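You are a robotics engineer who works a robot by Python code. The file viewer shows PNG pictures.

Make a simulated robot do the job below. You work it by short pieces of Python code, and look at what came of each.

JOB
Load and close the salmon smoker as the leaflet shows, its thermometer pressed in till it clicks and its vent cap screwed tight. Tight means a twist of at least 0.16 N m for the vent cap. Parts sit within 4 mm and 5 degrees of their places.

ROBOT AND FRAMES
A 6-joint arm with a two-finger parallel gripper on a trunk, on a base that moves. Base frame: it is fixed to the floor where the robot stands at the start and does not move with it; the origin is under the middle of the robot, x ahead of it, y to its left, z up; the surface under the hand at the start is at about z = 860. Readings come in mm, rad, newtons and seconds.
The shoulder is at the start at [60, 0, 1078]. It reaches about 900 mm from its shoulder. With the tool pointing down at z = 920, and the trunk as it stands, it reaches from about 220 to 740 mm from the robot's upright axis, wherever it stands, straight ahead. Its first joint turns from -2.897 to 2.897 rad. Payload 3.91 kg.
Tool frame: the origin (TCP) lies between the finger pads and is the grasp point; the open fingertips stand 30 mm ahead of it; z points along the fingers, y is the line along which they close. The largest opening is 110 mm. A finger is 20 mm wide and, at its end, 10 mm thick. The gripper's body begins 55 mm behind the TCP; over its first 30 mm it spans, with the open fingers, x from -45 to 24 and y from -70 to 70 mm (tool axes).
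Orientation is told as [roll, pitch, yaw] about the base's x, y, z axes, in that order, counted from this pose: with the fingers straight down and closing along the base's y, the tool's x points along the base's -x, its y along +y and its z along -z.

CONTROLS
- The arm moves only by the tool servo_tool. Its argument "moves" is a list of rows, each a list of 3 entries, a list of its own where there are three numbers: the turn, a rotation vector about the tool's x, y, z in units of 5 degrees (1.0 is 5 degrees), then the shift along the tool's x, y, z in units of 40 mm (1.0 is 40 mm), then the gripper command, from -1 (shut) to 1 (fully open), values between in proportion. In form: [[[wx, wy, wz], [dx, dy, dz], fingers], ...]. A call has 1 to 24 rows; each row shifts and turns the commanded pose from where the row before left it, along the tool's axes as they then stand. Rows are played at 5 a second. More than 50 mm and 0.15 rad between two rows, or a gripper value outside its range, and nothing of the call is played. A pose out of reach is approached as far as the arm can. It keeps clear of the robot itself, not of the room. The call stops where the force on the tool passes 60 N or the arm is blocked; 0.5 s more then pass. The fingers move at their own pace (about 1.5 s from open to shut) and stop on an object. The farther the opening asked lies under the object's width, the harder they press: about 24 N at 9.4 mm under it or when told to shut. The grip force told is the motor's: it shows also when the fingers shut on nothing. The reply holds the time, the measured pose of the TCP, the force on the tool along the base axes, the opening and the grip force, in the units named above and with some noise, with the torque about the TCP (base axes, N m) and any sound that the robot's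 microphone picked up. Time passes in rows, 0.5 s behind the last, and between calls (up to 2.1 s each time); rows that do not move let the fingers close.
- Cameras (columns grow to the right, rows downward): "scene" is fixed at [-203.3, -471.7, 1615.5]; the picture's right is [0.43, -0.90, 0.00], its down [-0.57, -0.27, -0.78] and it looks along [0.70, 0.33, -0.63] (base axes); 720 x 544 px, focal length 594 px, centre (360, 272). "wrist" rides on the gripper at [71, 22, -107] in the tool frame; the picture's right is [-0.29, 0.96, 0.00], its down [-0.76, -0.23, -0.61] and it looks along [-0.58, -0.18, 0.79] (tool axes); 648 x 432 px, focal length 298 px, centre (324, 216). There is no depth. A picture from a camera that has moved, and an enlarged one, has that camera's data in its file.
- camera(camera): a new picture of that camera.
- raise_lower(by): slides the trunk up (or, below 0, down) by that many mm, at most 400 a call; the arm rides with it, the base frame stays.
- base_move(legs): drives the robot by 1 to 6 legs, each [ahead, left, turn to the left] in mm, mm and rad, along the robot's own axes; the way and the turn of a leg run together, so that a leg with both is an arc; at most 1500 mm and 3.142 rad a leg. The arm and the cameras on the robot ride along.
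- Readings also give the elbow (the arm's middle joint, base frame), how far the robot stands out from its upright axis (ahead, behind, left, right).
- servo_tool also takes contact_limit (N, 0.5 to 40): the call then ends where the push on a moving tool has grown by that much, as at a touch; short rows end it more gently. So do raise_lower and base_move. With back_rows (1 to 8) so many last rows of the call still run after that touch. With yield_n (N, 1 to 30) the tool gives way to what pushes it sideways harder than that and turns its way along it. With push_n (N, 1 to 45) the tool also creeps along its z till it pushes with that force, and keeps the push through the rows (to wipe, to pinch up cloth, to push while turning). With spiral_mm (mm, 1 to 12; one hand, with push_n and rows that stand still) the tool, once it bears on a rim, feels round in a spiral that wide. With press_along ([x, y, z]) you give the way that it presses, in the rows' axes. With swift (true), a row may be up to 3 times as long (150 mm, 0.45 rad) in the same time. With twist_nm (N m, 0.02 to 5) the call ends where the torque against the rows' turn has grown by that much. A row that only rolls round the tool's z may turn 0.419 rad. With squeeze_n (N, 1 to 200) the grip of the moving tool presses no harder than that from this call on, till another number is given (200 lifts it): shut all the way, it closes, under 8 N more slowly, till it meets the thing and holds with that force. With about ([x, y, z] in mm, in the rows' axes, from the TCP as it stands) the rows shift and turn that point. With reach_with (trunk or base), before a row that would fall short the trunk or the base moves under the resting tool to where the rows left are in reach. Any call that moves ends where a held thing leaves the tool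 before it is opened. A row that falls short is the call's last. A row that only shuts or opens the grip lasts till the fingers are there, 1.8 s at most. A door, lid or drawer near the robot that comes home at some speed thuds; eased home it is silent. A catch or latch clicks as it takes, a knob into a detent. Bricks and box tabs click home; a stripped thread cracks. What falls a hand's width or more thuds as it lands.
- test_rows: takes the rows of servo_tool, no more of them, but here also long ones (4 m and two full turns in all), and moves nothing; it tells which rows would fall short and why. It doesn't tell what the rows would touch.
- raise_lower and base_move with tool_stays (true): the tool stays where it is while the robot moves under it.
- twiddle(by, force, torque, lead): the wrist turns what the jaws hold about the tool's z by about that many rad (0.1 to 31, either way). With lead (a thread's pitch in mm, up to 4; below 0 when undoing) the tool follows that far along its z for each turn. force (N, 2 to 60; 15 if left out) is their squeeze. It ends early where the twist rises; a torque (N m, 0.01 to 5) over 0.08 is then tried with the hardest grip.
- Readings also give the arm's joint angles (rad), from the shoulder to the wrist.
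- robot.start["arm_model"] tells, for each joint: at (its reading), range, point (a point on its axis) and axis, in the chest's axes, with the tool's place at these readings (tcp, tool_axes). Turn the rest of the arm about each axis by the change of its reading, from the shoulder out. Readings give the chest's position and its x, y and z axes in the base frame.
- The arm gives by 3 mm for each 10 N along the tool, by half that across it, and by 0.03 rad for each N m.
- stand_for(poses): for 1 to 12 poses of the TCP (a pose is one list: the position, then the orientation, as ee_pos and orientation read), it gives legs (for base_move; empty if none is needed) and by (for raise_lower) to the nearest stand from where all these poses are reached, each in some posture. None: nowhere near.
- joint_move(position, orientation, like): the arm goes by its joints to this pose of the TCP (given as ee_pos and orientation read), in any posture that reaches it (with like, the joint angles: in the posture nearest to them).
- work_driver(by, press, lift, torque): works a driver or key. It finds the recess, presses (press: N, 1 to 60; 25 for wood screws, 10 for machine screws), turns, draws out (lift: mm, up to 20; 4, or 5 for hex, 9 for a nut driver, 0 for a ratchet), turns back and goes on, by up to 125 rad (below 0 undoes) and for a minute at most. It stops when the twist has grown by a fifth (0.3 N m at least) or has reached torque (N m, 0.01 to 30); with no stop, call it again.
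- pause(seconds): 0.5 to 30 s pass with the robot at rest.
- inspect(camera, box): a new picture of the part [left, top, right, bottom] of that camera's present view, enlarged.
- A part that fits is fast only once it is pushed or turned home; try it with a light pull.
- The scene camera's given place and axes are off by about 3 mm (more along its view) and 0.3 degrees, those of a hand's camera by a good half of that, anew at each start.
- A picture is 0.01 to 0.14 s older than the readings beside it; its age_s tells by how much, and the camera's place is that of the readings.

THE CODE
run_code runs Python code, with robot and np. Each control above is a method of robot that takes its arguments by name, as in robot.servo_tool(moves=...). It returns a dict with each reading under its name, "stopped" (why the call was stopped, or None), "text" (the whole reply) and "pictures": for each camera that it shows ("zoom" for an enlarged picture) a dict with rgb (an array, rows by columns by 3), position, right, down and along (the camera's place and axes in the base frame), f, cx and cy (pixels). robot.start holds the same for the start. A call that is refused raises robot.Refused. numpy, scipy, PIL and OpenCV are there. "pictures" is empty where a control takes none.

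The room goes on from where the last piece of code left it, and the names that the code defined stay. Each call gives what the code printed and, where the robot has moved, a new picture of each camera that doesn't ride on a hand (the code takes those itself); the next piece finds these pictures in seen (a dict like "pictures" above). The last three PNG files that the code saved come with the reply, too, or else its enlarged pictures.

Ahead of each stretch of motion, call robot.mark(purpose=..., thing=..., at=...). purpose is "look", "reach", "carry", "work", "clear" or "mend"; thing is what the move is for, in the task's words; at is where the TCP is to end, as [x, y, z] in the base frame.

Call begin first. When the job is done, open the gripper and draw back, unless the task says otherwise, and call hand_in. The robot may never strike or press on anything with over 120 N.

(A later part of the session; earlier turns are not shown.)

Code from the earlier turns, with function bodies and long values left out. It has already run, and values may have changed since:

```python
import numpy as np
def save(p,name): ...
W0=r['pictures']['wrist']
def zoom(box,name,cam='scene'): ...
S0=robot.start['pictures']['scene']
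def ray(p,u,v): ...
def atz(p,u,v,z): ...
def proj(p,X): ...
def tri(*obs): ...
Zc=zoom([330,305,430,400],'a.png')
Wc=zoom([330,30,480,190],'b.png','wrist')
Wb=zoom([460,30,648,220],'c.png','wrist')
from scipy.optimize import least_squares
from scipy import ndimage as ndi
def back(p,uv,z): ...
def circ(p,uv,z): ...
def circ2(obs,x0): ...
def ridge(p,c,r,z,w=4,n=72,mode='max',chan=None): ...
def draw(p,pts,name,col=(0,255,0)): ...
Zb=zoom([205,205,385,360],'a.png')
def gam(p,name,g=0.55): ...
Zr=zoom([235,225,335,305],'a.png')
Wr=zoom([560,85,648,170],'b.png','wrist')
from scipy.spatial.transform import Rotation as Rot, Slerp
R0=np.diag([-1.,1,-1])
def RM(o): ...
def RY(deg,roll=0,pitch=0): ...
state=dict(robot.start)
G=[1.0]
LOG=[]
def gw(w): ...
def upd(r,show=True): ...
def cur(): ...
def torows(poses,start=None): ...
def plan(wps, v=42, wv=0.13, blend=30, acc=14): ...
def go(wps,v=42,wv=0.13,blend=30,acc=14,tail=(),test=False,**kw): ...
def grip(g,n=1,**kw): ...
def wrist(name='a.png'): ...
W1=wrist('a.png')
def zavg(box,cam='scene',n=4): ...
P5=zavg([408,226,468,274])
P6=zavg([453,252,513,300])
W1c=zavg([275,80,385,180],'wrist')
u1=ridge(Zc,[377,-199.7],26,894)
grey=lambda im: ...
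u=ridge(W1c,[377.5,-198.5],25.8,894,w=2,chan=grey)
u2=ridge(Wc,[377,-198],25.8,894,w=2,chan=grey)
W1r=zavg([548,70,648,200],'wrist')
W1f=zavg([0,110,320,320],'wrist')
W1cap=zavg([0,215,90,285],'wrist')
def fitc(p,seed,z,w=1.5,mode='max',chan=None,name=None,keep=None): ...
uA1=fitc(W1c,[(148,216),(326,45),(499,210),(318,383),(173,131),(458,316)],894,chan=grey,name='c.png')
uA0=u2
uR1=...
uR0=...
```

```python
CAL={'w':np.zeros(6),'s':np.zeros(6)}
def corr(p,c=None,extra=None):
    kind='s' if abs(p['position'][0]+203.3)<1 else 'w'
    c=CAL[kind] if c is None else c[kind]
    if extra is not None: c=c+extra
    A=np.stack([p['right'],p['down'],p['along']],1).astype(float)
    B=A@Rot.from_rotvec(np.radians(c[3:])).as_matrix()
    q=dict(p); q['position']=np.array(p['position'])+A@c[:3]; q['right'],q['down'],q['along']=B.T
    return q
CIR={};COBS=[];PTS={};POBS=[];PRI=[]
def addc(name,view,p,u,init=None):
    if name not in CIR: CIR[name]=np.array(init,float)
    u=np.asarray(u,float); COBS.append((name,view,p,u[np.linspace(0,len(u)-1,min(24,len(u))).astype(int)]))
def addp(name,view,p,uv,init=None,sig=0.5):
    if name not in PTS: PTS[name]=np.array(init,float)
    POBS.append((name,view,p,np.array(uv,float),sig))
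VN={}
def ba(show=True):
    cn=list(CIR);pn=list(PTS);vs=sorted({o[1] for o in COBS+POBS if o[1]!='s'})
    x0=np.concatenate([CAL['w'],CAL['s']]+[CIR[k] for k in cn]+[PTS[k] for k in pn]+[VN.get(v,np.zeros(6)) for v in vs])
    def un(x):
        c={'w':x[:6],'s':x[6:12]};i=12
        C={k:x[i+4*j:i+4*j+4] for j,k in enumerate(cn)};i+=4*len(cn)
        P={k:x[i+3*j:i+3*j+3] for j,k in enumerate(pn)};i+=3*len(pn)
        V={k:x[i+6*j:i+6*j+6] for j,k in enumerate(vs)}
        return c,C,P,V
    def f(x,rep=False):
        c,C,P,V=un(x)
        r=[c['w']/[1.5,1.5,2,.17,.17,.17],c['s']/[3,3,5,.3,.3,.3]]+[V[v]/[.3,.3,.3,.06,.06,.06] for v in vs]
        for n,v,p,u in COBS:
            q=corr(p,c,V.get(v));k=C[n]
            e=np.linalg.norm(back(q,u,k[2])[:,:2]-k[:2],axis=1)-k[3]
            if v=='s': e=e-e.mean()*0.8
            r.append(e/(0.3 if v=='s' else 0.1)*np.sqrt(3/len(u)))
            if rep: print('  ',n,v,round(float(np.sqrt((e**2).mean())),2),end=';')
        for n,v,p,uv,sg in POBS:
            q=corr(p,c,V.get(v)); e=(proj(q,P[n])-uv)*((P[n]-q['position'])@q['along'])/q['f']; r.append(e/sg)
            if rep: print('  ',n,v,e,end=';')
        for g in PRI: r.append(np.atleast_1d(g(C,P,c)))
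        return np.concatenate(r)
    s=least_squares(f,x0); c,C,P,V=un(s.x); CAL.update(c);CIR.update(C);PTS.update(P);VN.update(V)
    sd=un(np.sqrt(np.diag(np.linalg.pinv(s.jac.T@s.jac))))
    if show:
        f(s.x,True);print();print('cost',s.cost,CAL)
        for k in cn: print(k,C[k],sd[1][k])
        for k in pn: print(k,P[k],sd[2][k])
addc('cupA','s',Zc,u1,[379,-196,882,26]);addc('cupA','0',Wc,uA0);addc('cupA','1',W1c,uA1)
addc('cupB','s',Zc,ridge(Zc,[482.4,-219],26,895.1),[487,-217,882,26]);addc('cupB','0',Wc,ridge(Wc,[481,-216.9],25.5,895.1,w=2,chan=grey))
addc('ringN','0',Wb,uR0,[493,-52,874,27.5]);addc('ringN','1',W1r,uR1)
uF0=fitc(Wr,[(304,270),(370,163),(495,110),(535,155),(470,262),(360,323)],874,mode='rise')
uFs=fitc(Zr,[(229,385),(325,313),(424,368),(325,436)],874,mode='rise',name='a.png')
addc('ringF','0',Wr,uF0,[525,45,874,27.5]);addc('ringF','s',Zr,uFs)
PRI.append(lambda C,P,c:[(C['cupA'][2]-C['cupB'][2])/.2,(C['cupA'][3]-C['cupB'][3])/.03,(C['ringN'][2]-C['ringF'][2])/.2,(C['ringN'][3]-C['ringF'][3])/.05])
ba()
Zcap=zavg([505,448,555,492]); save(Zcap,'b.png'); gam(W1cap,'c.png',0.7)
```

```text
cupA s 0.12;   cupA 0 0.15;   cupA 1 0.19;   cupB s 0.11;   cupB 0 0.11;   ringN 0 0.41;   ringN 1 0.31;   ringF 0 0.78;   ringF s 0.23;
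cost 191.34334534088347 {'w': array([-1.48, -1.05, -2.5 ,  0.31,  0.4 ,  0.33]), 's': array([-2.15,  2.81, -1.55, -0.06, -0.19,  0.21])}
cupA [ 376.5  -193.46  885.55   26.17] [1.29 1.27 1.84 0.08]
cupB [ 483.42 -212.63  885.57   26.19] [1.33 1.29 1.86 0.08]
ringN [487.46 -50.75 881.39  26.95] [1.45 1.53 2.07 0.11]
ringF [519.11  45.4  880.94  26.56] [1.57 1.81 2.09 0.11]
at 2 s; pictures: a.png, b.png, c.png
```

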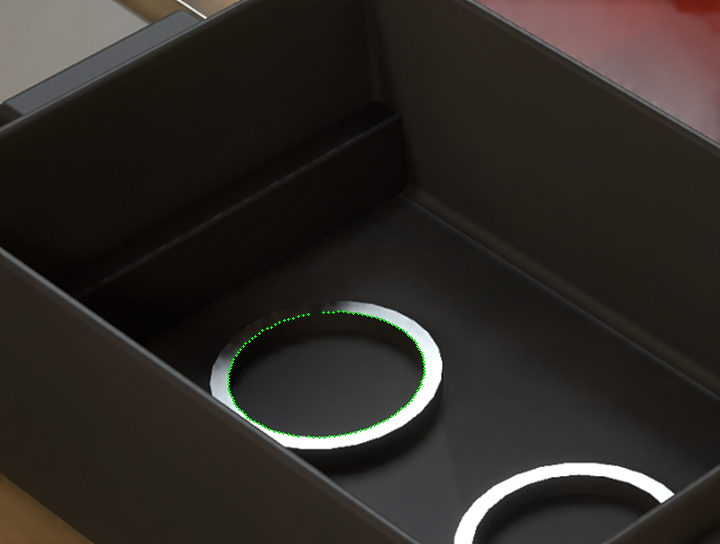

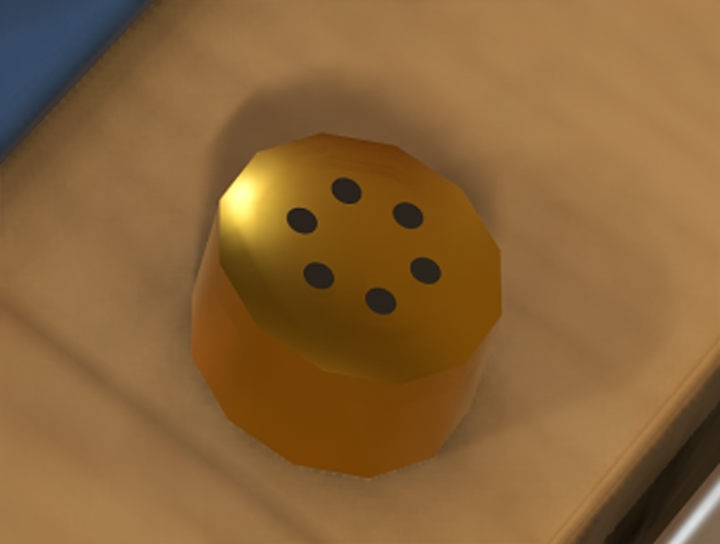

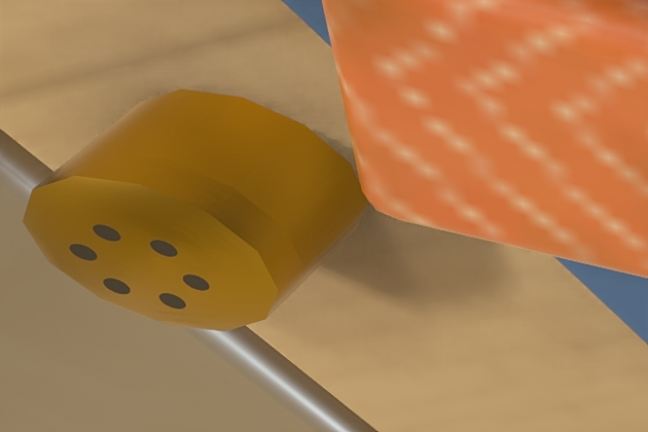

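```python
def edge(p,a,b,w=4,n=40,mode='abs',chan=None,sm=1.0):
    img=np.asarray(p['rgb']).astype(float); g=img.mean(2) if chan is None else chan(img)
    a=np.array(a,float);b=np.array(b,float);t=(b-a)/np.linalg.norm(b-a);nn=np.array([-t[1],t[0]])
    s=np.arange(-w,w+.01,.1);out=[]
    for f in np.linspace(0,1,n):
        c=a+(b-a)*f
        val=np.mean([ndi.map_coordinates(g,[c[1]+k*t[1]+s*nn[1]-.5,c[0]+k*t[0]+s*nn[0]-.5],order=1,mode='nearest') for k in (-2,-1,0,1,2)],0)
        if mode in('max','min'):
            d=ndi.gaussian_filter1d(val,sm*10); i=np.argmax(d) if mode=='max' else np.argmin(d)
        else:
            d=ndi.gaussian_filter1d(val,sm*10,order=1); i=np.argmax(np.abs(d) if mode=='abs' else d if mode=='rise' else -d)
        out.append(c+s[i]*nn)
    return np.array(out)
def bow(e):
    t=(e[-1]-e[0]);t/=np.linalg.norm(t);n=np.array([-t[1],t[0]]);return np.round((e-e[0])@n,1)
e=edge(W1,(3,131),(405,3),w=10,chan=lambda im:im[...,0]-im[...,2]);print(bow(e));draw(W1,e,'a.png')
e=edge(S0,(452,149),(686,250),w=5);print(bow(e))
e=edge(S0,(135,228),(505,540),w=6);print(bow(e));draw(S0,e,'b.png')
for z in (874,): print(circ(Wr,uF0,z),circ(Wb,uR0,z),circ(W1r,uR1,z),circ(Zr,uFs,z))
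draw(Wr,uF0,'c.png')
```

```text
[ 0.   0.3  0.1  0.1  0.2  0.3  0.2  0.1  0.1  0.1  0.2  0.1  0.2  0.1
  0.   0.  -0.2 -0.3 -0.4 -0.3 -0.2 -0.1 -0.1 -0.2 -0.1 -0.  -0.1  0.
 -0.1 -0.  -0.1 -0.1 -0.1 -0.2 -0.2 -0.2 -0.2 -0.1 -0.3 -0. ]
[0.  6.4 3.4 3.4 3.1 3.1 3.  3.  2.7 2.7 2.5 2.6 2.5 2.3 2.2 2.1 2.  2.
 1.8 1.8 1.7 1.6 1.5 1.5 1.3 1.3 1.1 1.1 0.9 1.  0.8 0.8 0.6 0.5 0.4 0.4
 0.2 0.2 0.1 0. ]
[ 0.  -0.5 -0.1 -0.2 -0.1 -0.7 -0.3 -0.5 -0.7  0.5 -0.4 -3.6 -0.6 -0.7
 -0.7 -0.6  1.1  1.   0.5  0.1 -0.1 -0.2 -0.2 -0.1 -0.4 -0.1 -0.  -0.1
 -0.1 -0.1 -0.1 -0.2  0.2  0.  -0.1  0.1  0.   0.2 -0.   0. ]
(array([525.3 ,  44.94,  26.18]), np.float64(0.674828734970303)) (array([493.81, -51.87,  27.81]), np.float64(0.11845182453685645)) (array([493.55, -51.4 ,  27.97]), np.float64(0.09038318877110127)) (array([533.31,  47.59,  27.96]), np.float64(0.08935151694210204))
at 2 s; pictures: a.png, b.png, c.png
```

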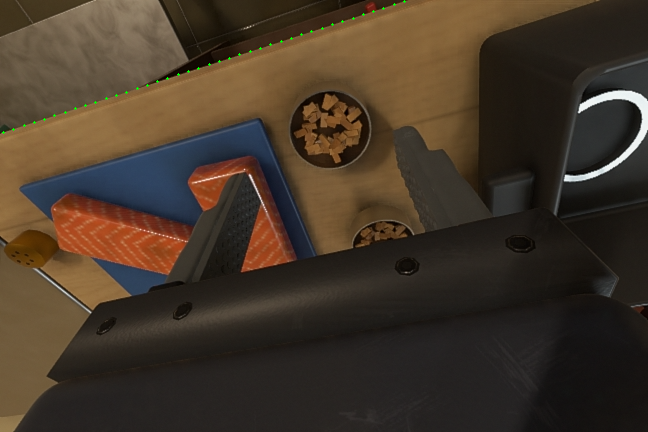

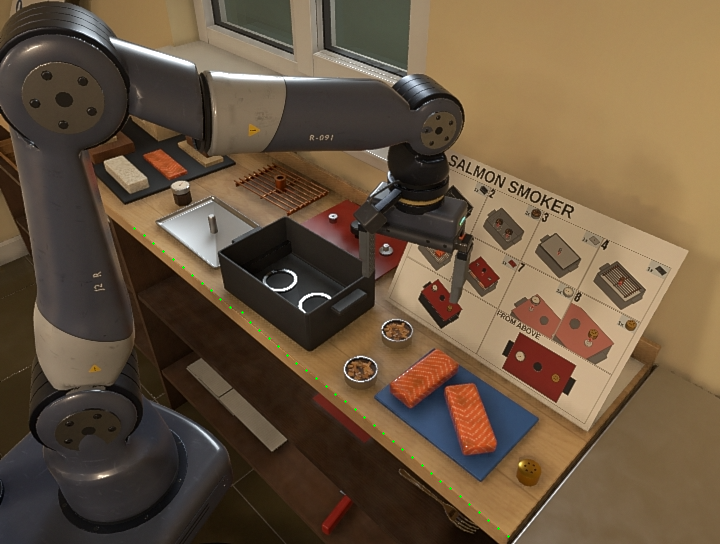

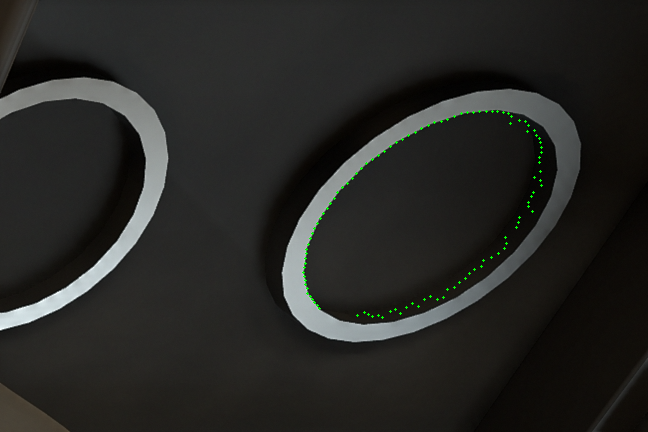

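```python
uF0=fitc(Wr,[(304,270),(370,163),(495,110),(556,160),(485,265),(360,323)],874,mode='rise',w=2.5,name='a.png')
COBS[:]=[o for o in COBS if not(o[0]=='ringF' and o[1]=='0')]; addc('ringF','0',Wr,uF0)
def holes(p,thr,amin=30,amax=1500):
    g=np.asarray(p['rgb'])[...,0].astype(float); l,n=ndi.label(g<thr)
    return np.array([np.array(ndi.center_of_mass(l==i))[::-1]+.5 for i in range(1,n+1) if amin<(l==i).sum()<amax])
hs=holes(Zcap,70);hs=hs[np.linalg.norm(hs-[363,245],axis=1)<90];hw=holes(W1cap,55);hw=hw[np.linalg.norm(hw-[140,266],axis=1)<80];print(hs,hw)
addp('cap','s',Zcap,hs.mean(0),[330,-490,885],0.3);addp('cap','1',W1cap,proj(W1cap,back(W1cap,hw,885).mean(0)),sig=0.2)
ba()
```

```text
[[346.55 190.93]
 [408.17 215.65]
 [302.29 220.81]
 [425.53 270.74]
 [318.76 276.01]
 [380.72 301.21]] [[106.7  232.84]
 [163.85 248.3 ]
 [ 83.13 252.17]
 [196.24 282.61]
 [116.57 286.12]
 [172.5  301.01]]
   cupA s 0.07;   cupA 0 0.09;   cupA 1 0.13;   cupB s 0.07;   cupB 0 0.08;   ringN 0 0.12;   ringN 1 0.09;   ringF s 0.07;   ringF 0 0.07;   cap s [ 0.05 -0.06];   cap 1 [-0.01 -0.03];
cost 10.749796855843059 {'w': array([ 0.7 , -0.01, -0.34, -0.01, -0.02, -0.03]), 's': array([-0.34,  1.23, -1.75, -0.12, -0.13, -0.03])}
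cupA [ 379.75 -195.64  884.2    26.21] [1.29 1.27 1.84 0.08]
cupB [ 487.03 -214.77  884.25   26.22] [1.33 1.28 1.86 0.08]
ringN [492.42 -51.96 875.85  27.72] [1.46 1.53 2.1  0.11]
ringF [525.06  46.14 875.86  27.73] [1.59 1.81 2.11 0.11]
cap [ 316.73 -485.53  884.07] [1.53 1.41 1.96]
at 2 s; pictures: a.png
```

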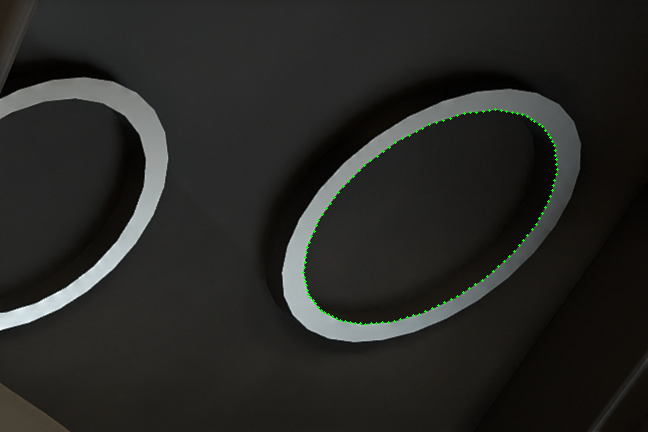

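```python
YB=-18.4
robot.mark(purpose='reach',thing='wood chip cup',at=[379.7,-195.6,903])
r=go([([379.7,-195.6,903],RY(YB),gw(66))],v=25,acc=9)
r=grip(-1,squeeze_n=16)
W2=wrist('a.png')
```

```text
t 3.6 pos [379.9, -195.9, 904.1] ori [  0.17  -0.11 -18.62] F [-0.1, 0.1, -0.1] T [-0.02, 0.0, 0.0] w 66.0 0.0 stop None
   > joints allow a turn about the tool's z of: [3.142, -2.793]
t 4.3 pos [380.1, -196.4, 904.1] ori [  0.29   0.06 -18.22] F [-0.3, 0.7, 0.1] T [0.01, 0.03, -0.02] w 53.1 10.9 stop None
   > mean force: [-0.44, -0.16, -0.13]
   > joints allow a turn about the tool's z of: [3.142, -2.793]
at 4 s; pictures: scene, a.png
```

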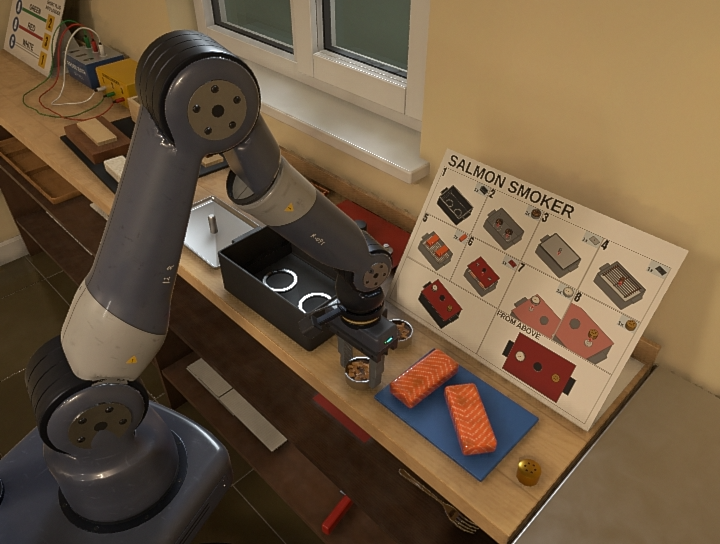

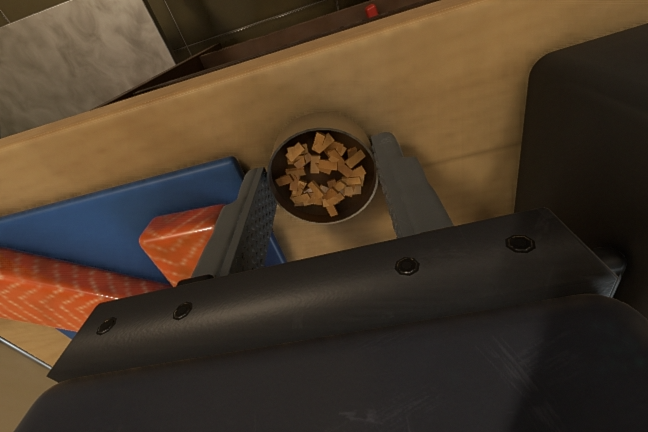

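```python
W2c=zavg([235,105,415,230],'wrist')
def seedc(p,c,r,z): return proj(p,[[c[0]+r*np.cos(a),c[1]+r*np.sin(a),z] for a in np.arange(6)])
uA2=fitc(W2c,seedc(corr(W2c),CIR['cupA'],26.2,884),884,w=1.5,chan=grey,name='a.png')
for z in (882,883,884,885): print(z,circ(corr(W2c),uA2,z))
print(W2c['position'],cur())
def tcp_of(p):
    # tool pose at the time of a wrist picture, from the camera's given place
    A=np.stack([p['right'],p['down'],p['along']],1); R=A@CAMR.T; return np.array(p['position'])-R@CAMP,R
R_=RM(robot.start['orientation']);CAMR=R_.T@np.stack([W0['right'],W0['down'],W0['along']],1);CAMP=R_.T@(W0['position']-np.array(robot.start['ee_pos']))
print(CAMP,CAMR)
for w in (W1,W2):
    p,R=w['tcp'];print(R.T@(w['position']-p), np.degrees(Rot.from_matrix(CAMR.T@R.T@np.stack([w['right'],w['down'],w['along']],1)).as_rotvec()))
z=zoom([325,335,405,405],'b.png')
```

```text
882 (array([ 380.13, -197.46,   26.48]), np.float64(0.060191730164508926))
883 (array([ 379.64, -197.12,   26.27]), np.float64(0.059718648939093934))
884 (array([ 379.16, -196.77,   26.06]), np.float64(0.05924557148219041))
885 (array([ 378.67, -196.43,   25.85]), np.float64(0.058772497720019364))
[ 318.  -154.3 1009. ] (array([ 380.1, -196.4,  904.1]), array([[-0.95,  0.31,  0.  ],
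       [ 0.31,  0.95,  0.01],
       [ 0.  ,  0.  , -1.  ]]))
[  70.9    22.41 -105.68] [[-0.29 -0.76 -0.58]
 [ 0.96 -0.23 -0.18]
 [ 0.   -0.61  0.79]]
[  72.3    20.02 -106.44] [ 0.    0.03 -0.06]
[  72.25   21.1  -104.72] [-0.1  -0.03 -0.02]
at 4 s; pictures: a.png, b.png
```

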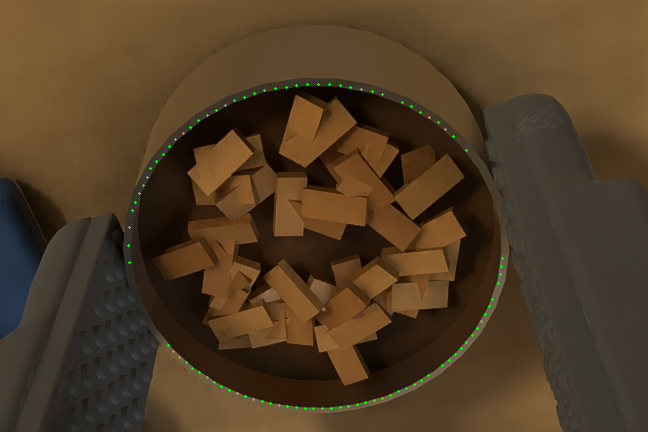

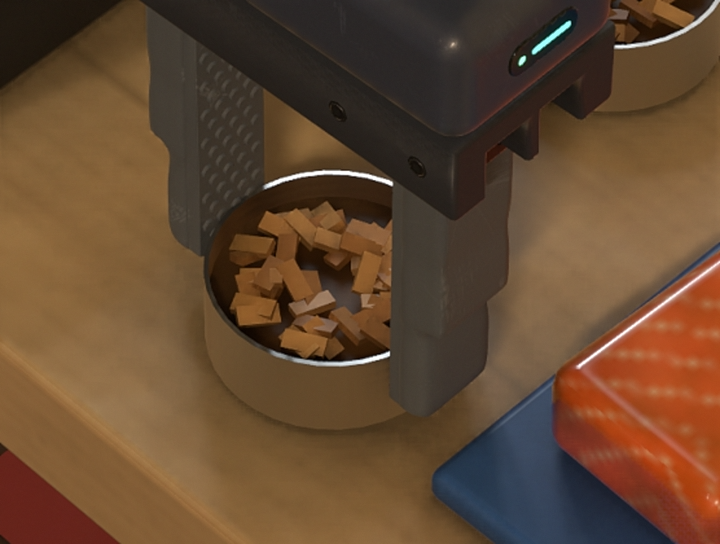

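```python
for i in range(3):
    r=robot.camera(camera='wrist'); print({k:v for k,v in r.items() if k!='pictures'}, r['pictures']['wrist']['position'])
print(LOG[-1])
```

```text
{'stopped': None, 'text': 'taken', 'taken': ''} [ 318.  -154.3 1009. ]
{'stopped': None, 'text': 'taken', 'taken': ''} [ 318.  -154.3 1009. ]
{'stopped': None, 'text': 'taken', 'taken': ''} [ 318.  -154.3 1009. ]
time: 4.3
ee_pos: [380.1, -196.4, 904.1]
orientation: [0.005, 0.001, -0.318]
force: [-0.3, 0.7, 0.1]
mean force: [-0.44, -0.16, -0.13]
torque: [0.01, 0.03, -0.02]
grip_width: 53.1
grip_force: 10.9
joint angles: [0.553, 0.63, 0.0, 1.843, 0.005, 0.668, -0.241]
elbow: [224.1, -99.2, 1388.2]
joints allow a turn about the tool's z of: [3.142, -2.793]
trunk travel left (down, up): [-518.0, 72.0]
robot x, y, heading: [3.0, -1.0, -0.001]
stands out: [439.0, 296.0, 296.0, 296.0]
chest position: [0.3, 0.1, 1078.6]
chest axes: [[1.0, 0.0, -0.0005], [0.0, 1.0, 0.0001], [0.0005, -0.0001, 1.0]]
at 4 s; pictures: none, as the robot has not moved
```

```python
CAMP=np.array([71.3,21.6,-106.6])
r_=np.array([-0.2906,0.9569,0]);a_=np.array([-0.5813,-0.1765,0.7944]);r_/=np.linalg.norm(r_);a_-=r_*(a_@r_);a_/=np.linalg.norm(a_);CAMR=np.stack([r_,np.cross(a_,r_),a_],1)
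def cur():
    p,R=tcp_of(robot.camera(camera='wrist')['pictures']['wrist']); return p,Rot.from_matrix(R).as_matrix()
def eul(R): return np.degrees(Rot.from_matrix(R@R0).as_euler('xyz'))
def where():
    p,R=cur(); print('tcp',p,eul(R)); return p,R
p,R=where()
addc('cupA2','2',W2c,uA2,[379.5,-197,884,26.2])
PRI.append(lambda C,P,c:[(C['cupA'][2]-C['cupA2'][2])/.2,(C['cupA'][3]-C['cupA2'][3])/.03])
ba(False);print(CIR,CAL)
cupT=R.T@(CIR['cupA2'][:3]-p);print('cup rim in tool',cupT)
print('box near corner top',tri((corr(Zb),402,386),(corr(Wb),385,86),(corr(W1),583,72)))
tgt=CIR['ringF'][:3]-RY(YB)@cupT;print(tgt)
robot.mark(purpose='carry',thing='wood chip cup',at=[tgt[0],tgt[1],909])
r=go([([p[0]+3,p[1]+5,1025],RY(YB),None),([tgt[0],tgt[1],1025],None,None),([tgt[0],tgt[1],950],None,None)],blend=40)
where()
W3=wrist('a.png');W3c=zavg([225,70,425,230],'wrist');gam(W3c,'b.png',0.7)
```

```text
tcp [ 379.14 -196.81  902.37] [  0.18  -0.03 -18.22]
{'cupA': array([ 379.69, -195.51,  883.61,   26.25]), 'cupB': array([ 487.18, -214.63,  883.67,   26.27]), 'ringN': array([492.42, -51.63, 875.41,  27.75]), 'ringF': array([525.07,  46.56, 875.41,  27.76]), 'cupA2': array([ 379.37, -196.83,  883.53,   26.24])} {'w': array([ 0.8 , -0.22, -0.59, -0.03, -0.03, -0.05]), 's': array([-0.39,  1.48, -2.86, -0.12, -0.14, -0.04])}
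cup rim in tool [-0.21 -0.01 18.83]
box near corner top (array([393.28, -91.48, 949.75]), [0.6, 0.9, 1.4])
[524.88  46.63 894.24]
t 7.6 pos [526.0, 48.2, 950.7] ori [ -0.17   0.06 -18.62] F [0.0, -0.7, -0.2] T [0.02, -0.01, 0.0] w 52.5 13.8 stop None
   > joints allow a turn about the tool's z of: [2.443, -3.316]
tcp [526.5   47.91 948.87] [ -0.1   -0.02 -18.68]
at 8 s; pictures: scene, a.png, b.png
```

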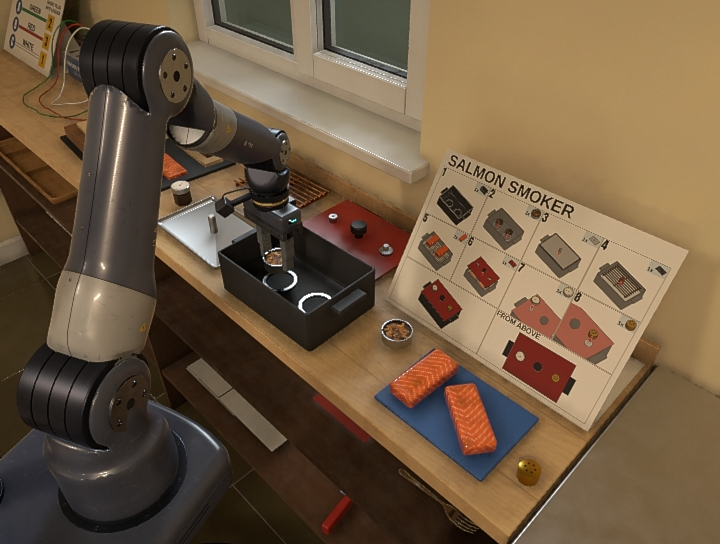

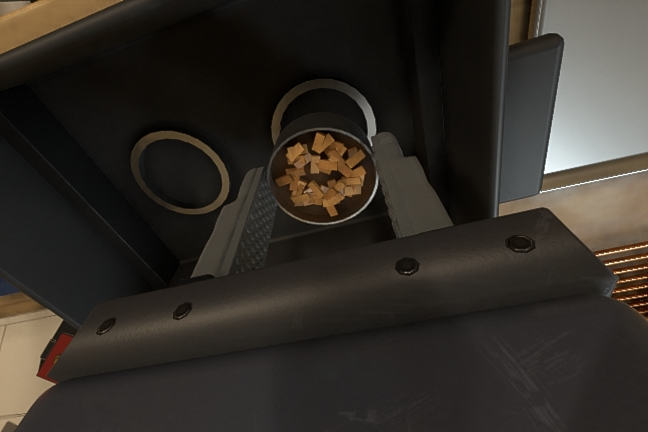

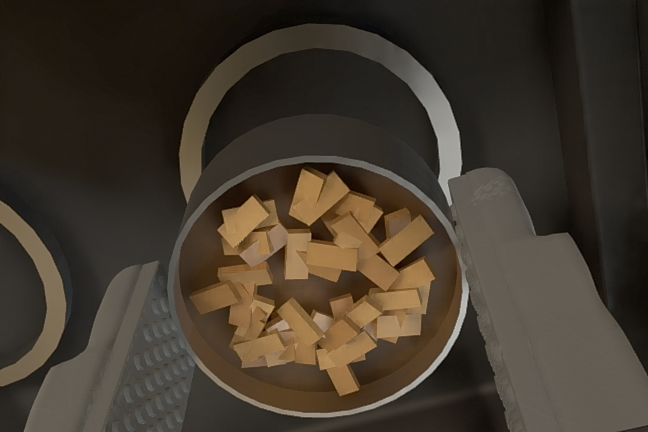

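```python
W3n=zavg([110,115,260,225],'wrist')
lum=lambda im:im.mean(2)
uN3=fitc(W3n,seedc(corr(W3n),CIR['ringN'],27.75,875.4),875.4,w=3,mode='rise',chan=lum,name='a.png')
uF3=fitc(W3c,seedc(corr(W3c),CIR['ringF'],27.75,875.4),875.4,w=3,mode='rise',chan=lum,name='b.png',keep=lambda u,v:v<160)
for z in (873,875.4): print(z,circ(corr(W3n),uN3,z),circ(corr(W3c),uF3,z))
addc('ringN','3',W3n,uN3);addc('ringF','3',W3c,uF3);ba()
Zl=zavg([295,185,415,285]);save(Zl,'c.png')
W3all=zavg([0,0,648,432],'wrist');W3L=zavg([0,0,324,330],'wrist');W3R=zavg([330,0,648,240],'wrist')
```

```text
873 (array([493.26, -50.94,  28.16]), np.float64(0.08093744679426979)) (array([526.1 ,  48.51,  28.06]), np.float64(0.0841825798682679))
875.4 (array([492.9 , -49.05,  27.8 ]), np.float64(0.07987442141216972)) (array([525.31,  49.09,  27.69]), np.float64(0.08307684940423264))
   cupA s 0.07;   cupA 0 0.1;   cupA 1 0.13;   cupB s 0.07;   cupB 0 0.09;   ringN 0 0.13;   ringN 1 0.09;   ringF s 0.07;   ringF 0 0.07;   cupA2 2 0.05;   ringN 3 0.06;   ringF 3 0.08;   cap s [ 0.04 -0.05];   cap 1 [-0.   -0.03];
cost 16.275838517170403 {'w': array([ 0.91, -0.61, -0.75, -0.02,  0.06, -0.1 ]), 's': array([ 0.24,  1.21, -5.06, -0.12, -0.24, -0.12])}
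cupA [ 379.61 -194.71  883.13   26.3 ] [1.28 1.15 1.76 0.07]
cupB [ 487.37 -213.68  883.19   26.32] [1.31 1.12 1.78 0.07]
ringN [493.07 -49.74 873.91  27.94] [1.26 1.18 1.75 0.06]
ringF [525.68  49.08 873.95  27.94] [1.27 1.22 1.77 0.06]
cupA2 [ 379.35 -196.41  883.07   26.29] [1.26 1.21 1.76 0.08]
cap [ 317.06 -485.98  882.87] [1.41 1.35 1.89]
at 8 s; pictures: a.png, b.png, c.png
```

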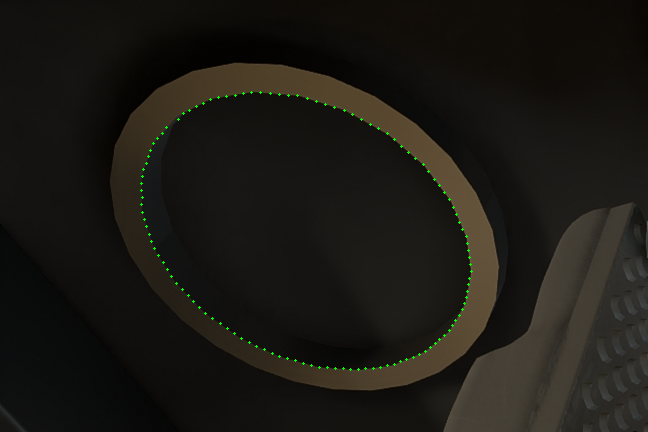

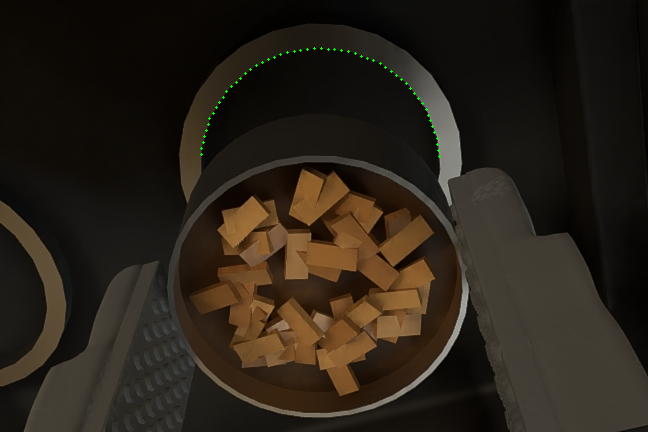

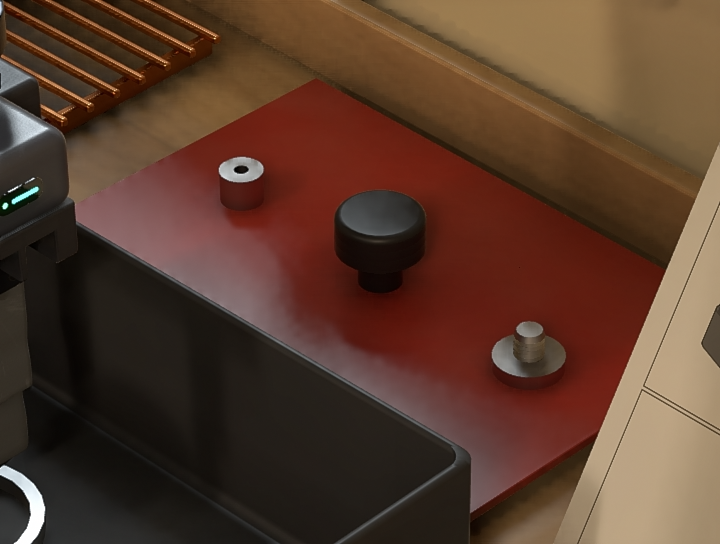

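```python
tgt=np.array([525.4,48.9,0])
robot.mark(purpose='carry',thing='wood chip cup',at=[tgt[0],tgt[1],908])
r=go([([tgt[0],tgt[1],920],RY(YB),None)],v=15,acc=8)
p,R=where()
W4c=zavg([225,80,425,235],'wrist');gam(W4c,'a.png',0.7)
uo=fitc(W4c,seedc(corr(W4c),CIR['ringF'],33,874),874,w=2,mode='fall',chan=lum,name='b.png',keep=lambda u,v:v<180)
print(circ(corr(W4c),uo,874))
uc=fitc(W4c,seedc(corr(W4c),p,26.3,p[2]-19.3),p[2]-19.3,w=1.5,chan=grey);print(circ(corr(W4c),uc,p[2]-19.3))
```

```text
t 9.2 pos [524.7, 47.5, 921.2] ori [ -0.11   0.   -18.16] F [0.4, -0.5, 0.1] T [0.01, 0.03, 0.01] w 52.5 14.2 stop None
   > joints allow a turn about the tool's z of: [2.443, -3.316]
tcp [523.44  47.18 920.94] [ -0.14   0.   -18.3 ]
(array([524.93,  48.35,  33.02]), np.float64(0.0755431386431927))
(array([523.66,  47.39,  26.72]), np.float64(0.23191744287670435))
at 9 s; pictures: scene, a.png, b.png
```

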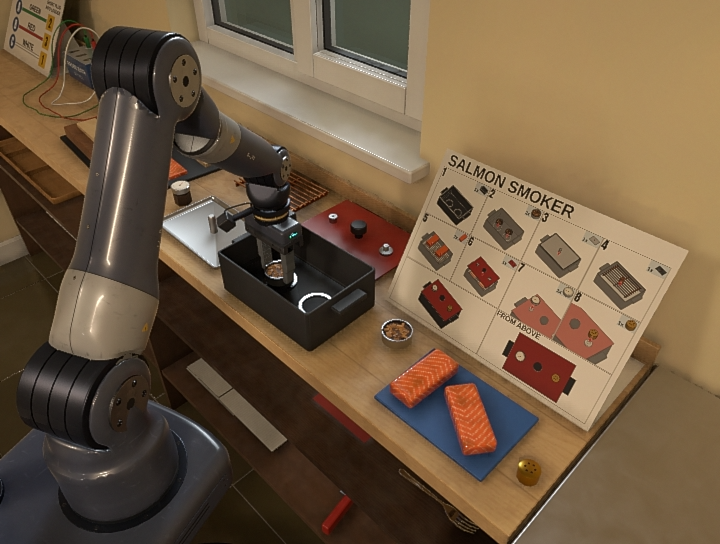

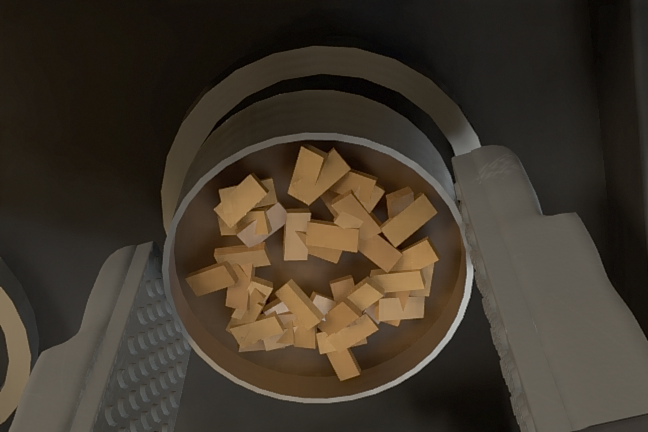

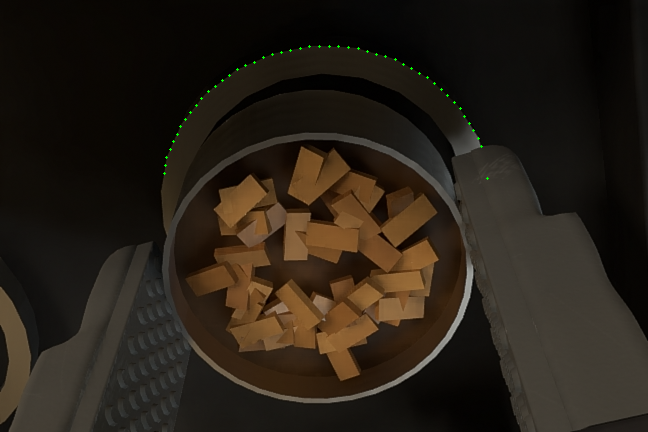

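```python
def rel(steps,**kw):
    # steps in base axes: (dx,dy,dz[,yaw deg[,grip]])
    p,R=cur();poses=[];g=G[0];st=(p,R)
    for s in steps:
        p=p+np.array(s[:3],float)
        if len(s)>3 and s[3]: R=Rot.from_euler('z',s[3],degrees=True).as_matrix()@R
        if len(s)>4: g=s[4]
        poses.append((p,R,g))
    r=upd(robot.servo_tool(moves=torows(poses,st),**kw));G[0]=g;return r
r=rel([(1.3,1.0,-2),(0,0,-2),(0,0,-2)]+[(0,0,-2)]*6,contact_limit=4)
p,R=where()
W5c=zavg([225,80,425,235],'wrist');gam(W5c,'a.png',0.7)
z=zoom([240,235,320,305],'b.png');gam(z,'b.png',0.7)
```

```text
t 11.4 pos [525.3, 47.5, 907.7] ori [ -0.11   0.06 -18.16] F [0.3, -0.1, -1.5] T [-0.02, -0.01, -0.05] w 52.5 14.3 stop stopped in row 9: the force on the tool changed by as much as was asked; the commanded pose now lies on the row's line, as far along as the tool got
   > joints allow a turn about the tool's z of: [2.443, -3.316]
   > stopped in row 9: the force on the tool changed by as much as was asked; the commanded pose now lies on the row's line, as far along as the tool got
tcp [524.97  49.61 908.59] [ -0.09  -0.04 -18.12]
at 11 s; pictures: scene, a.png, b.png
```

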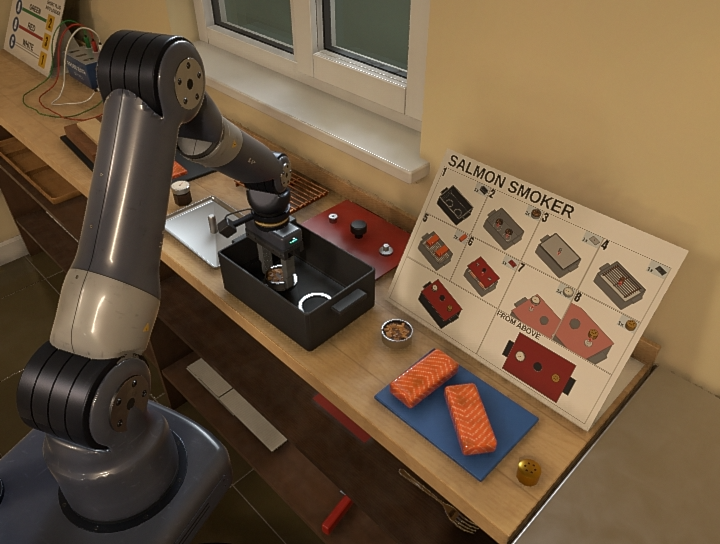

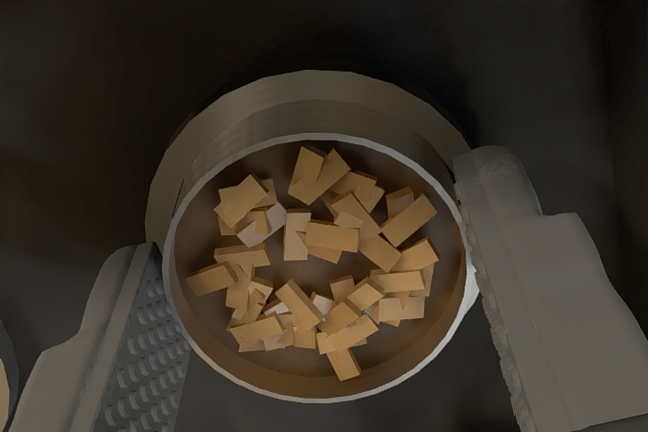

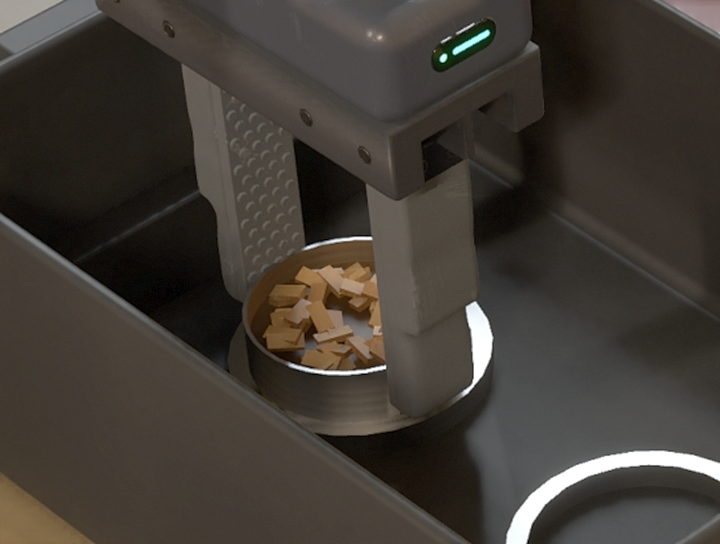

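```python
def meas():
    p,R=tcp_of(robot.camera(camera='wrist')['pictures']['wrist'])
    return (p+np.array(state['ee_pos']))/2,Rot.from_matrix([R,RM(state['orientation'])]).mean().as_matrix()
CMD=[np.array([525.1,48.6,908.0]),RY(YB)]
def cur(): return CMD[0].copy(),CMD[1].copy()
def where():
    p,R=meas(); print('tcp',p,eul(R),' cmd',CMD[0],eul(CMD[1])); return p,R
def play(poses,**kw):
    for i in range(0,len(poses),24):
        part=poses[i:i+24]
        r=upd(robot.servo_tool(moves=torows(part),**kw)); G[0]=part[-1][2]
        if r['stopped'] or 'push_n' in kw or 'yield_n' in kw:
            CMD[:]=meas()
            if r['stopped']: break
        else: CMD[:]=[part[-1][0].copy(),part[-1][1].copy()]
    where();return r
def go(wps,v=42,wv=0.13,blend=30,acc=14,head=(),tail=(),test=False,**kw):
    g0=G[0]
    pre=[(CMD[0],CMD[1],g) for g in head]
    if head: G[0]=head[-1]
    poses=pre+plan(wps,v,wv,blend,acc); G[0]=g0
    for g in tail: poses.append((poses[-1][0],poses[-1][1],poses[-1][2] if g is None else g))
    if test:
        print(len(poses),robot.test_rows(moves=torows(poses[:24]))['text']); return
    return play(poses,**kw)
def rel(steps,**kw):
    p,R=cur();poses=[];g=G[0]
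    for s in steps:
        p=p+np.array(s[:3],float)
        if len(s)>3 and s[3]: R=Rot.from_euler('z',s[3],degrees=True).as_matrix()@R
        if len(s)>4: g=s[4]
        poses.append((p,R,g))
    return play(poses,**kw)
S=corr(S0);print('leaflet foot',atz(S,388,297,862),atz(S,591,429,862))
robot.mark(purpose='clear',thing='wood chip cup',at=[525,48.6,1015])
grip(gw(66))
robot.mark(purpose='reach',thing='second wood chip cup',at=[487.4,-213.7,903])
r=go([([525.1,48.6,1012],None,None),([487.4,-213.7,1012],None,None),([487.4,-213.7,940],None,None)],blend=35)
W6=wrist('a.png');W6c=zavg([255,80,395,200],'wrist')
uB=fitc(W6c,seedc(corr(W6c),CIR['cupB'],26.3,883),883,w=2,chan=grey,name='b.png');print(circ(corr(W6c),uB,883))
z=zoom([240,235,340,315],'c.png');gam(z,'c.png',0.7)
```

```text
leaflet foot [ 582.49 -155.81  862.  ] [ 437.98 -554.27  862.  ]
t 12.2 pos [525.3, 47.7, 907.3] ori [ -0.23   0.06 -18.16] F [-0.6, -0.2, 0.3] T [-0.01, 0.0, 0.02] w 65.7 0.0 stop None
   > mean force: [0.21, 0.05, -0.55]
   > joints allow a turn about the tool's z of: [2.443, -3.316]
t 15.2 pos [489.2, -215.3, 939.6] ori [ -0.11   0.06 -18.16] F [0.2, 0.2, 0.2] T [0.0, -0.01, -0.01] w 65.7 0.0 stop None
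   > joints allow a turn about the tool's z of: [3.142, -2.793]
tcp [ 489.14 -214.88  939.77] [ -0.11   0.11 -18.22]  cmd [ 487.4 -213.7  940. ] [  0.    0.  -18.4]
(array([ 487.63, -213.64,   26.25]), np.float64(0.04389083506921676))
at 15 s; pictures: scene, a.png, b.png, c.png
```

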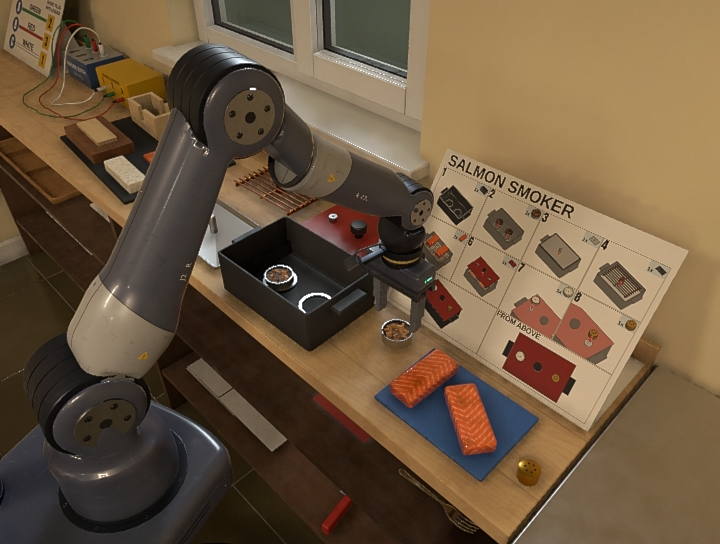

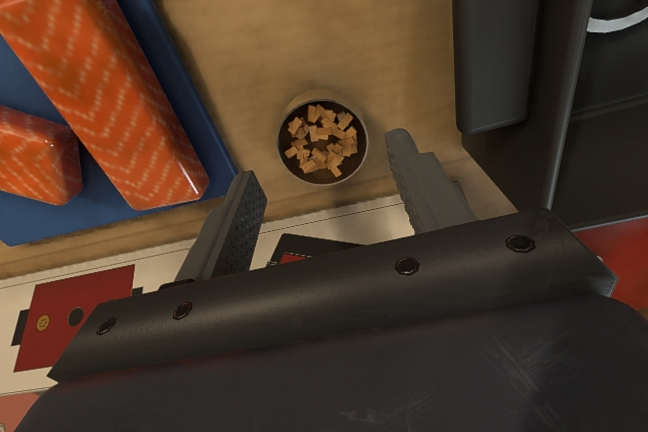

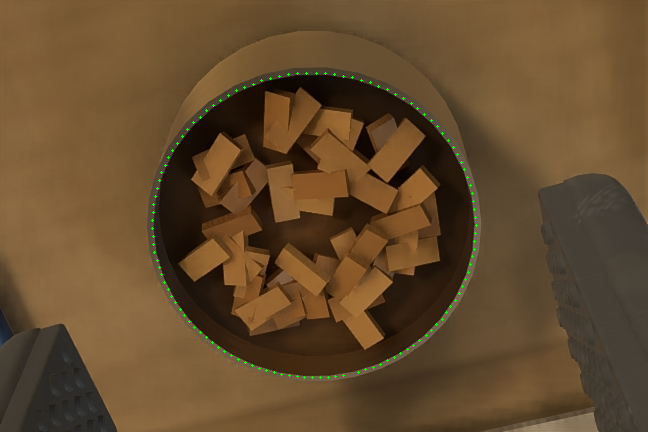

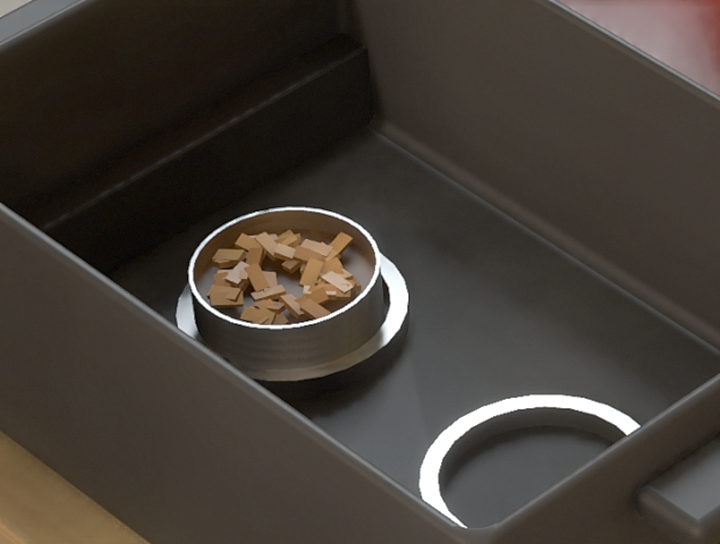

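```python
W6f=zavg([0,0,260,250],'wrist');W6b=zavg([430,0,648,240],'wrist')
addc('cupB','6',W6c,uB)
CMD[0]=CMD[0]+[0.9,-0.6,0]
robot.mark(purpose='reach',thing='second wood chip cup',at=[487.5,-213.7,903])
r=go([([487.5,-213.7,903],None,None)],v=20,acc=9,tail=[-1])
W7c=zavg([235,105,415,230],'wrist');p,R=tcp_of(W7c)
uB2=fitc(W7c,seedc(corr(W7c),p,26.3,883),883,w=2,chan=grey,name='a.png');c,s=circ(corr(W7c),uB2,883);print(c,s)
cupT=R.T@(np.array([c[0],c[1],883])-p);print(cupT)
assert abs(r['grip_width']-53)<2 and s<0.15
tgt=CIR['ringN'][:3]-RY(YB)@cupT;print(tgt)
robot.mark(purpose='carry',thing='second wood chip cup',at=[tgt[0],tgt[1],908])
r=go([([487.5,-213.7,1022],None,None),([tgt[0],tgt[1],1022],None,None),([tgt[0],tgt[1],923],None,None)],blend=35,v=38,acc=11)
W8c=zavg([225,80,425,235],'wrist');p,R=tcp_of(W8c)
uo=fitc(W8c,seedc(corr(W8c),CIR['ringN'],33,874),874,w=2.5,mode='fall',chan=lum,name='b.png',keep=lambda u,v:v<150)
print(circ(corr(W8c),uo,874), p+R@cupT)
gam(W8c,'c.png',0.7)
```

```text
t 17.6 pos [487.9, -212.8, 903.5] ori [  0.     0.06 -18.16] F [1.6, -0.2, 0.2] T [0.0, 0.06, 0.01] w 52.5 14.5 stop None
   > joints allow a turn about the tool's z of: [3.142, -2.793]
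tcp [ 487.94 -213.36  903.51] [  0.03   0.09 -18.19]  cmd [ 487.5 -213.7  903. ] [  0.    0.  -18.4]
[ 488.38 -213.54   26.22] 0.06662301651496011
[-0.3   0.46 20.52]
[492.63 -50.09 894.43]
t 20.6 pos [490.4, -50.3, 922.8] ori [  0.     0.06 -18.16] F [0.3, 0.2, -0.9] T [0.04, 0.0, 0.02] w 52.5 13.9 stop None
   > joints allow a turn about the tool's z of: [2.793, -3.142]
tcp [490.78 -50.07 922.99] [  0.04   0.07 -18.2 ]  cmd [492.63 -50.09 923.  ] [  0.    0.  -18.4]
(array([493.75, -50.52,  33.13]), np.float64(0.07175338896677758)) [491.56 -49.47 902.65]
at 21 s; pictures: scene, a.png, b.png, c.png
```

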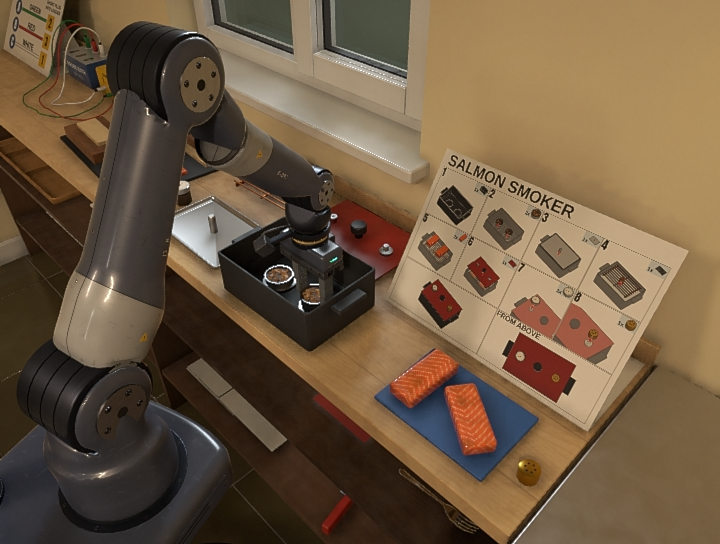

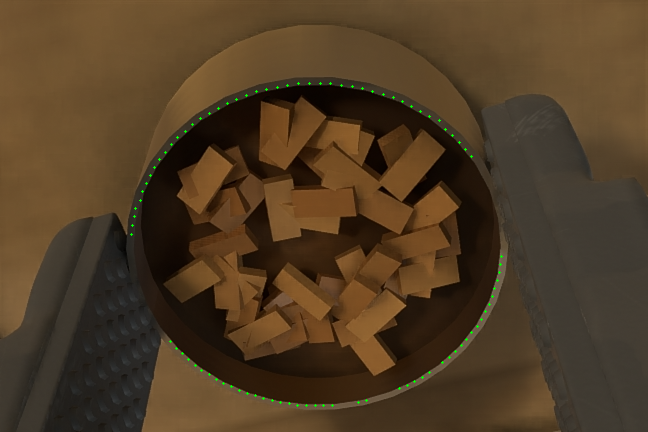

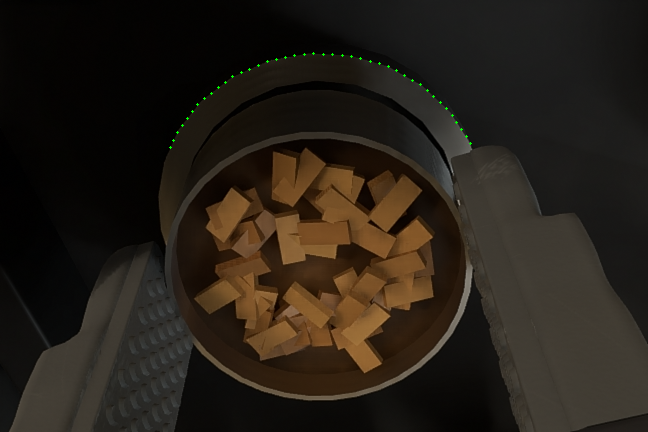

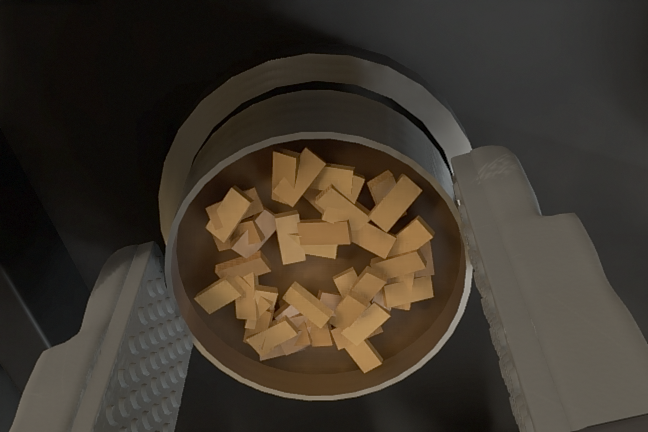

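```python
r=rel([(2.0,-0.9,-2),(0,0,-2),(0,0,-2)]+[(0,0,-2)]*7,contact_limit=4)
W9c=zavg([225,80,425,235],'wrist');gam(W9c,'a.png',0.7)
Zt=zavg([150,185,270,275]);save(Zt,'b.png')
Zk=zavg([225,150,345,230]);save(Zk,'c.png')
```

```text
t 22.9 pos [492.6, -50.7, 910.8] ori [  0.     0.06 -18.16] F [0.5, -0.3, 0.3] T [0.0, 0.01, 0.01] w 52.5 13.9 stop stopped in row 9: the force on the tool changed by as much as was asked; the commanded pose now lies on the row's line, as far along as the tool got
   > joints allow a turn about the tool's z of: [2.793, -3.142]
   > stopped in row 9: the force on the tool changed by as much as was asked; the commanded pose now lies on the row's line, as far along as the tool got
tcp [493.46 -50.34 910.21] [ -0.03   0.11 -18.21]  cmd [493.46 -50.34 910.21] [ -0.03   0.11 -18.21]
at 23 s; pictures: scene, a.png, b.png, c.png
```

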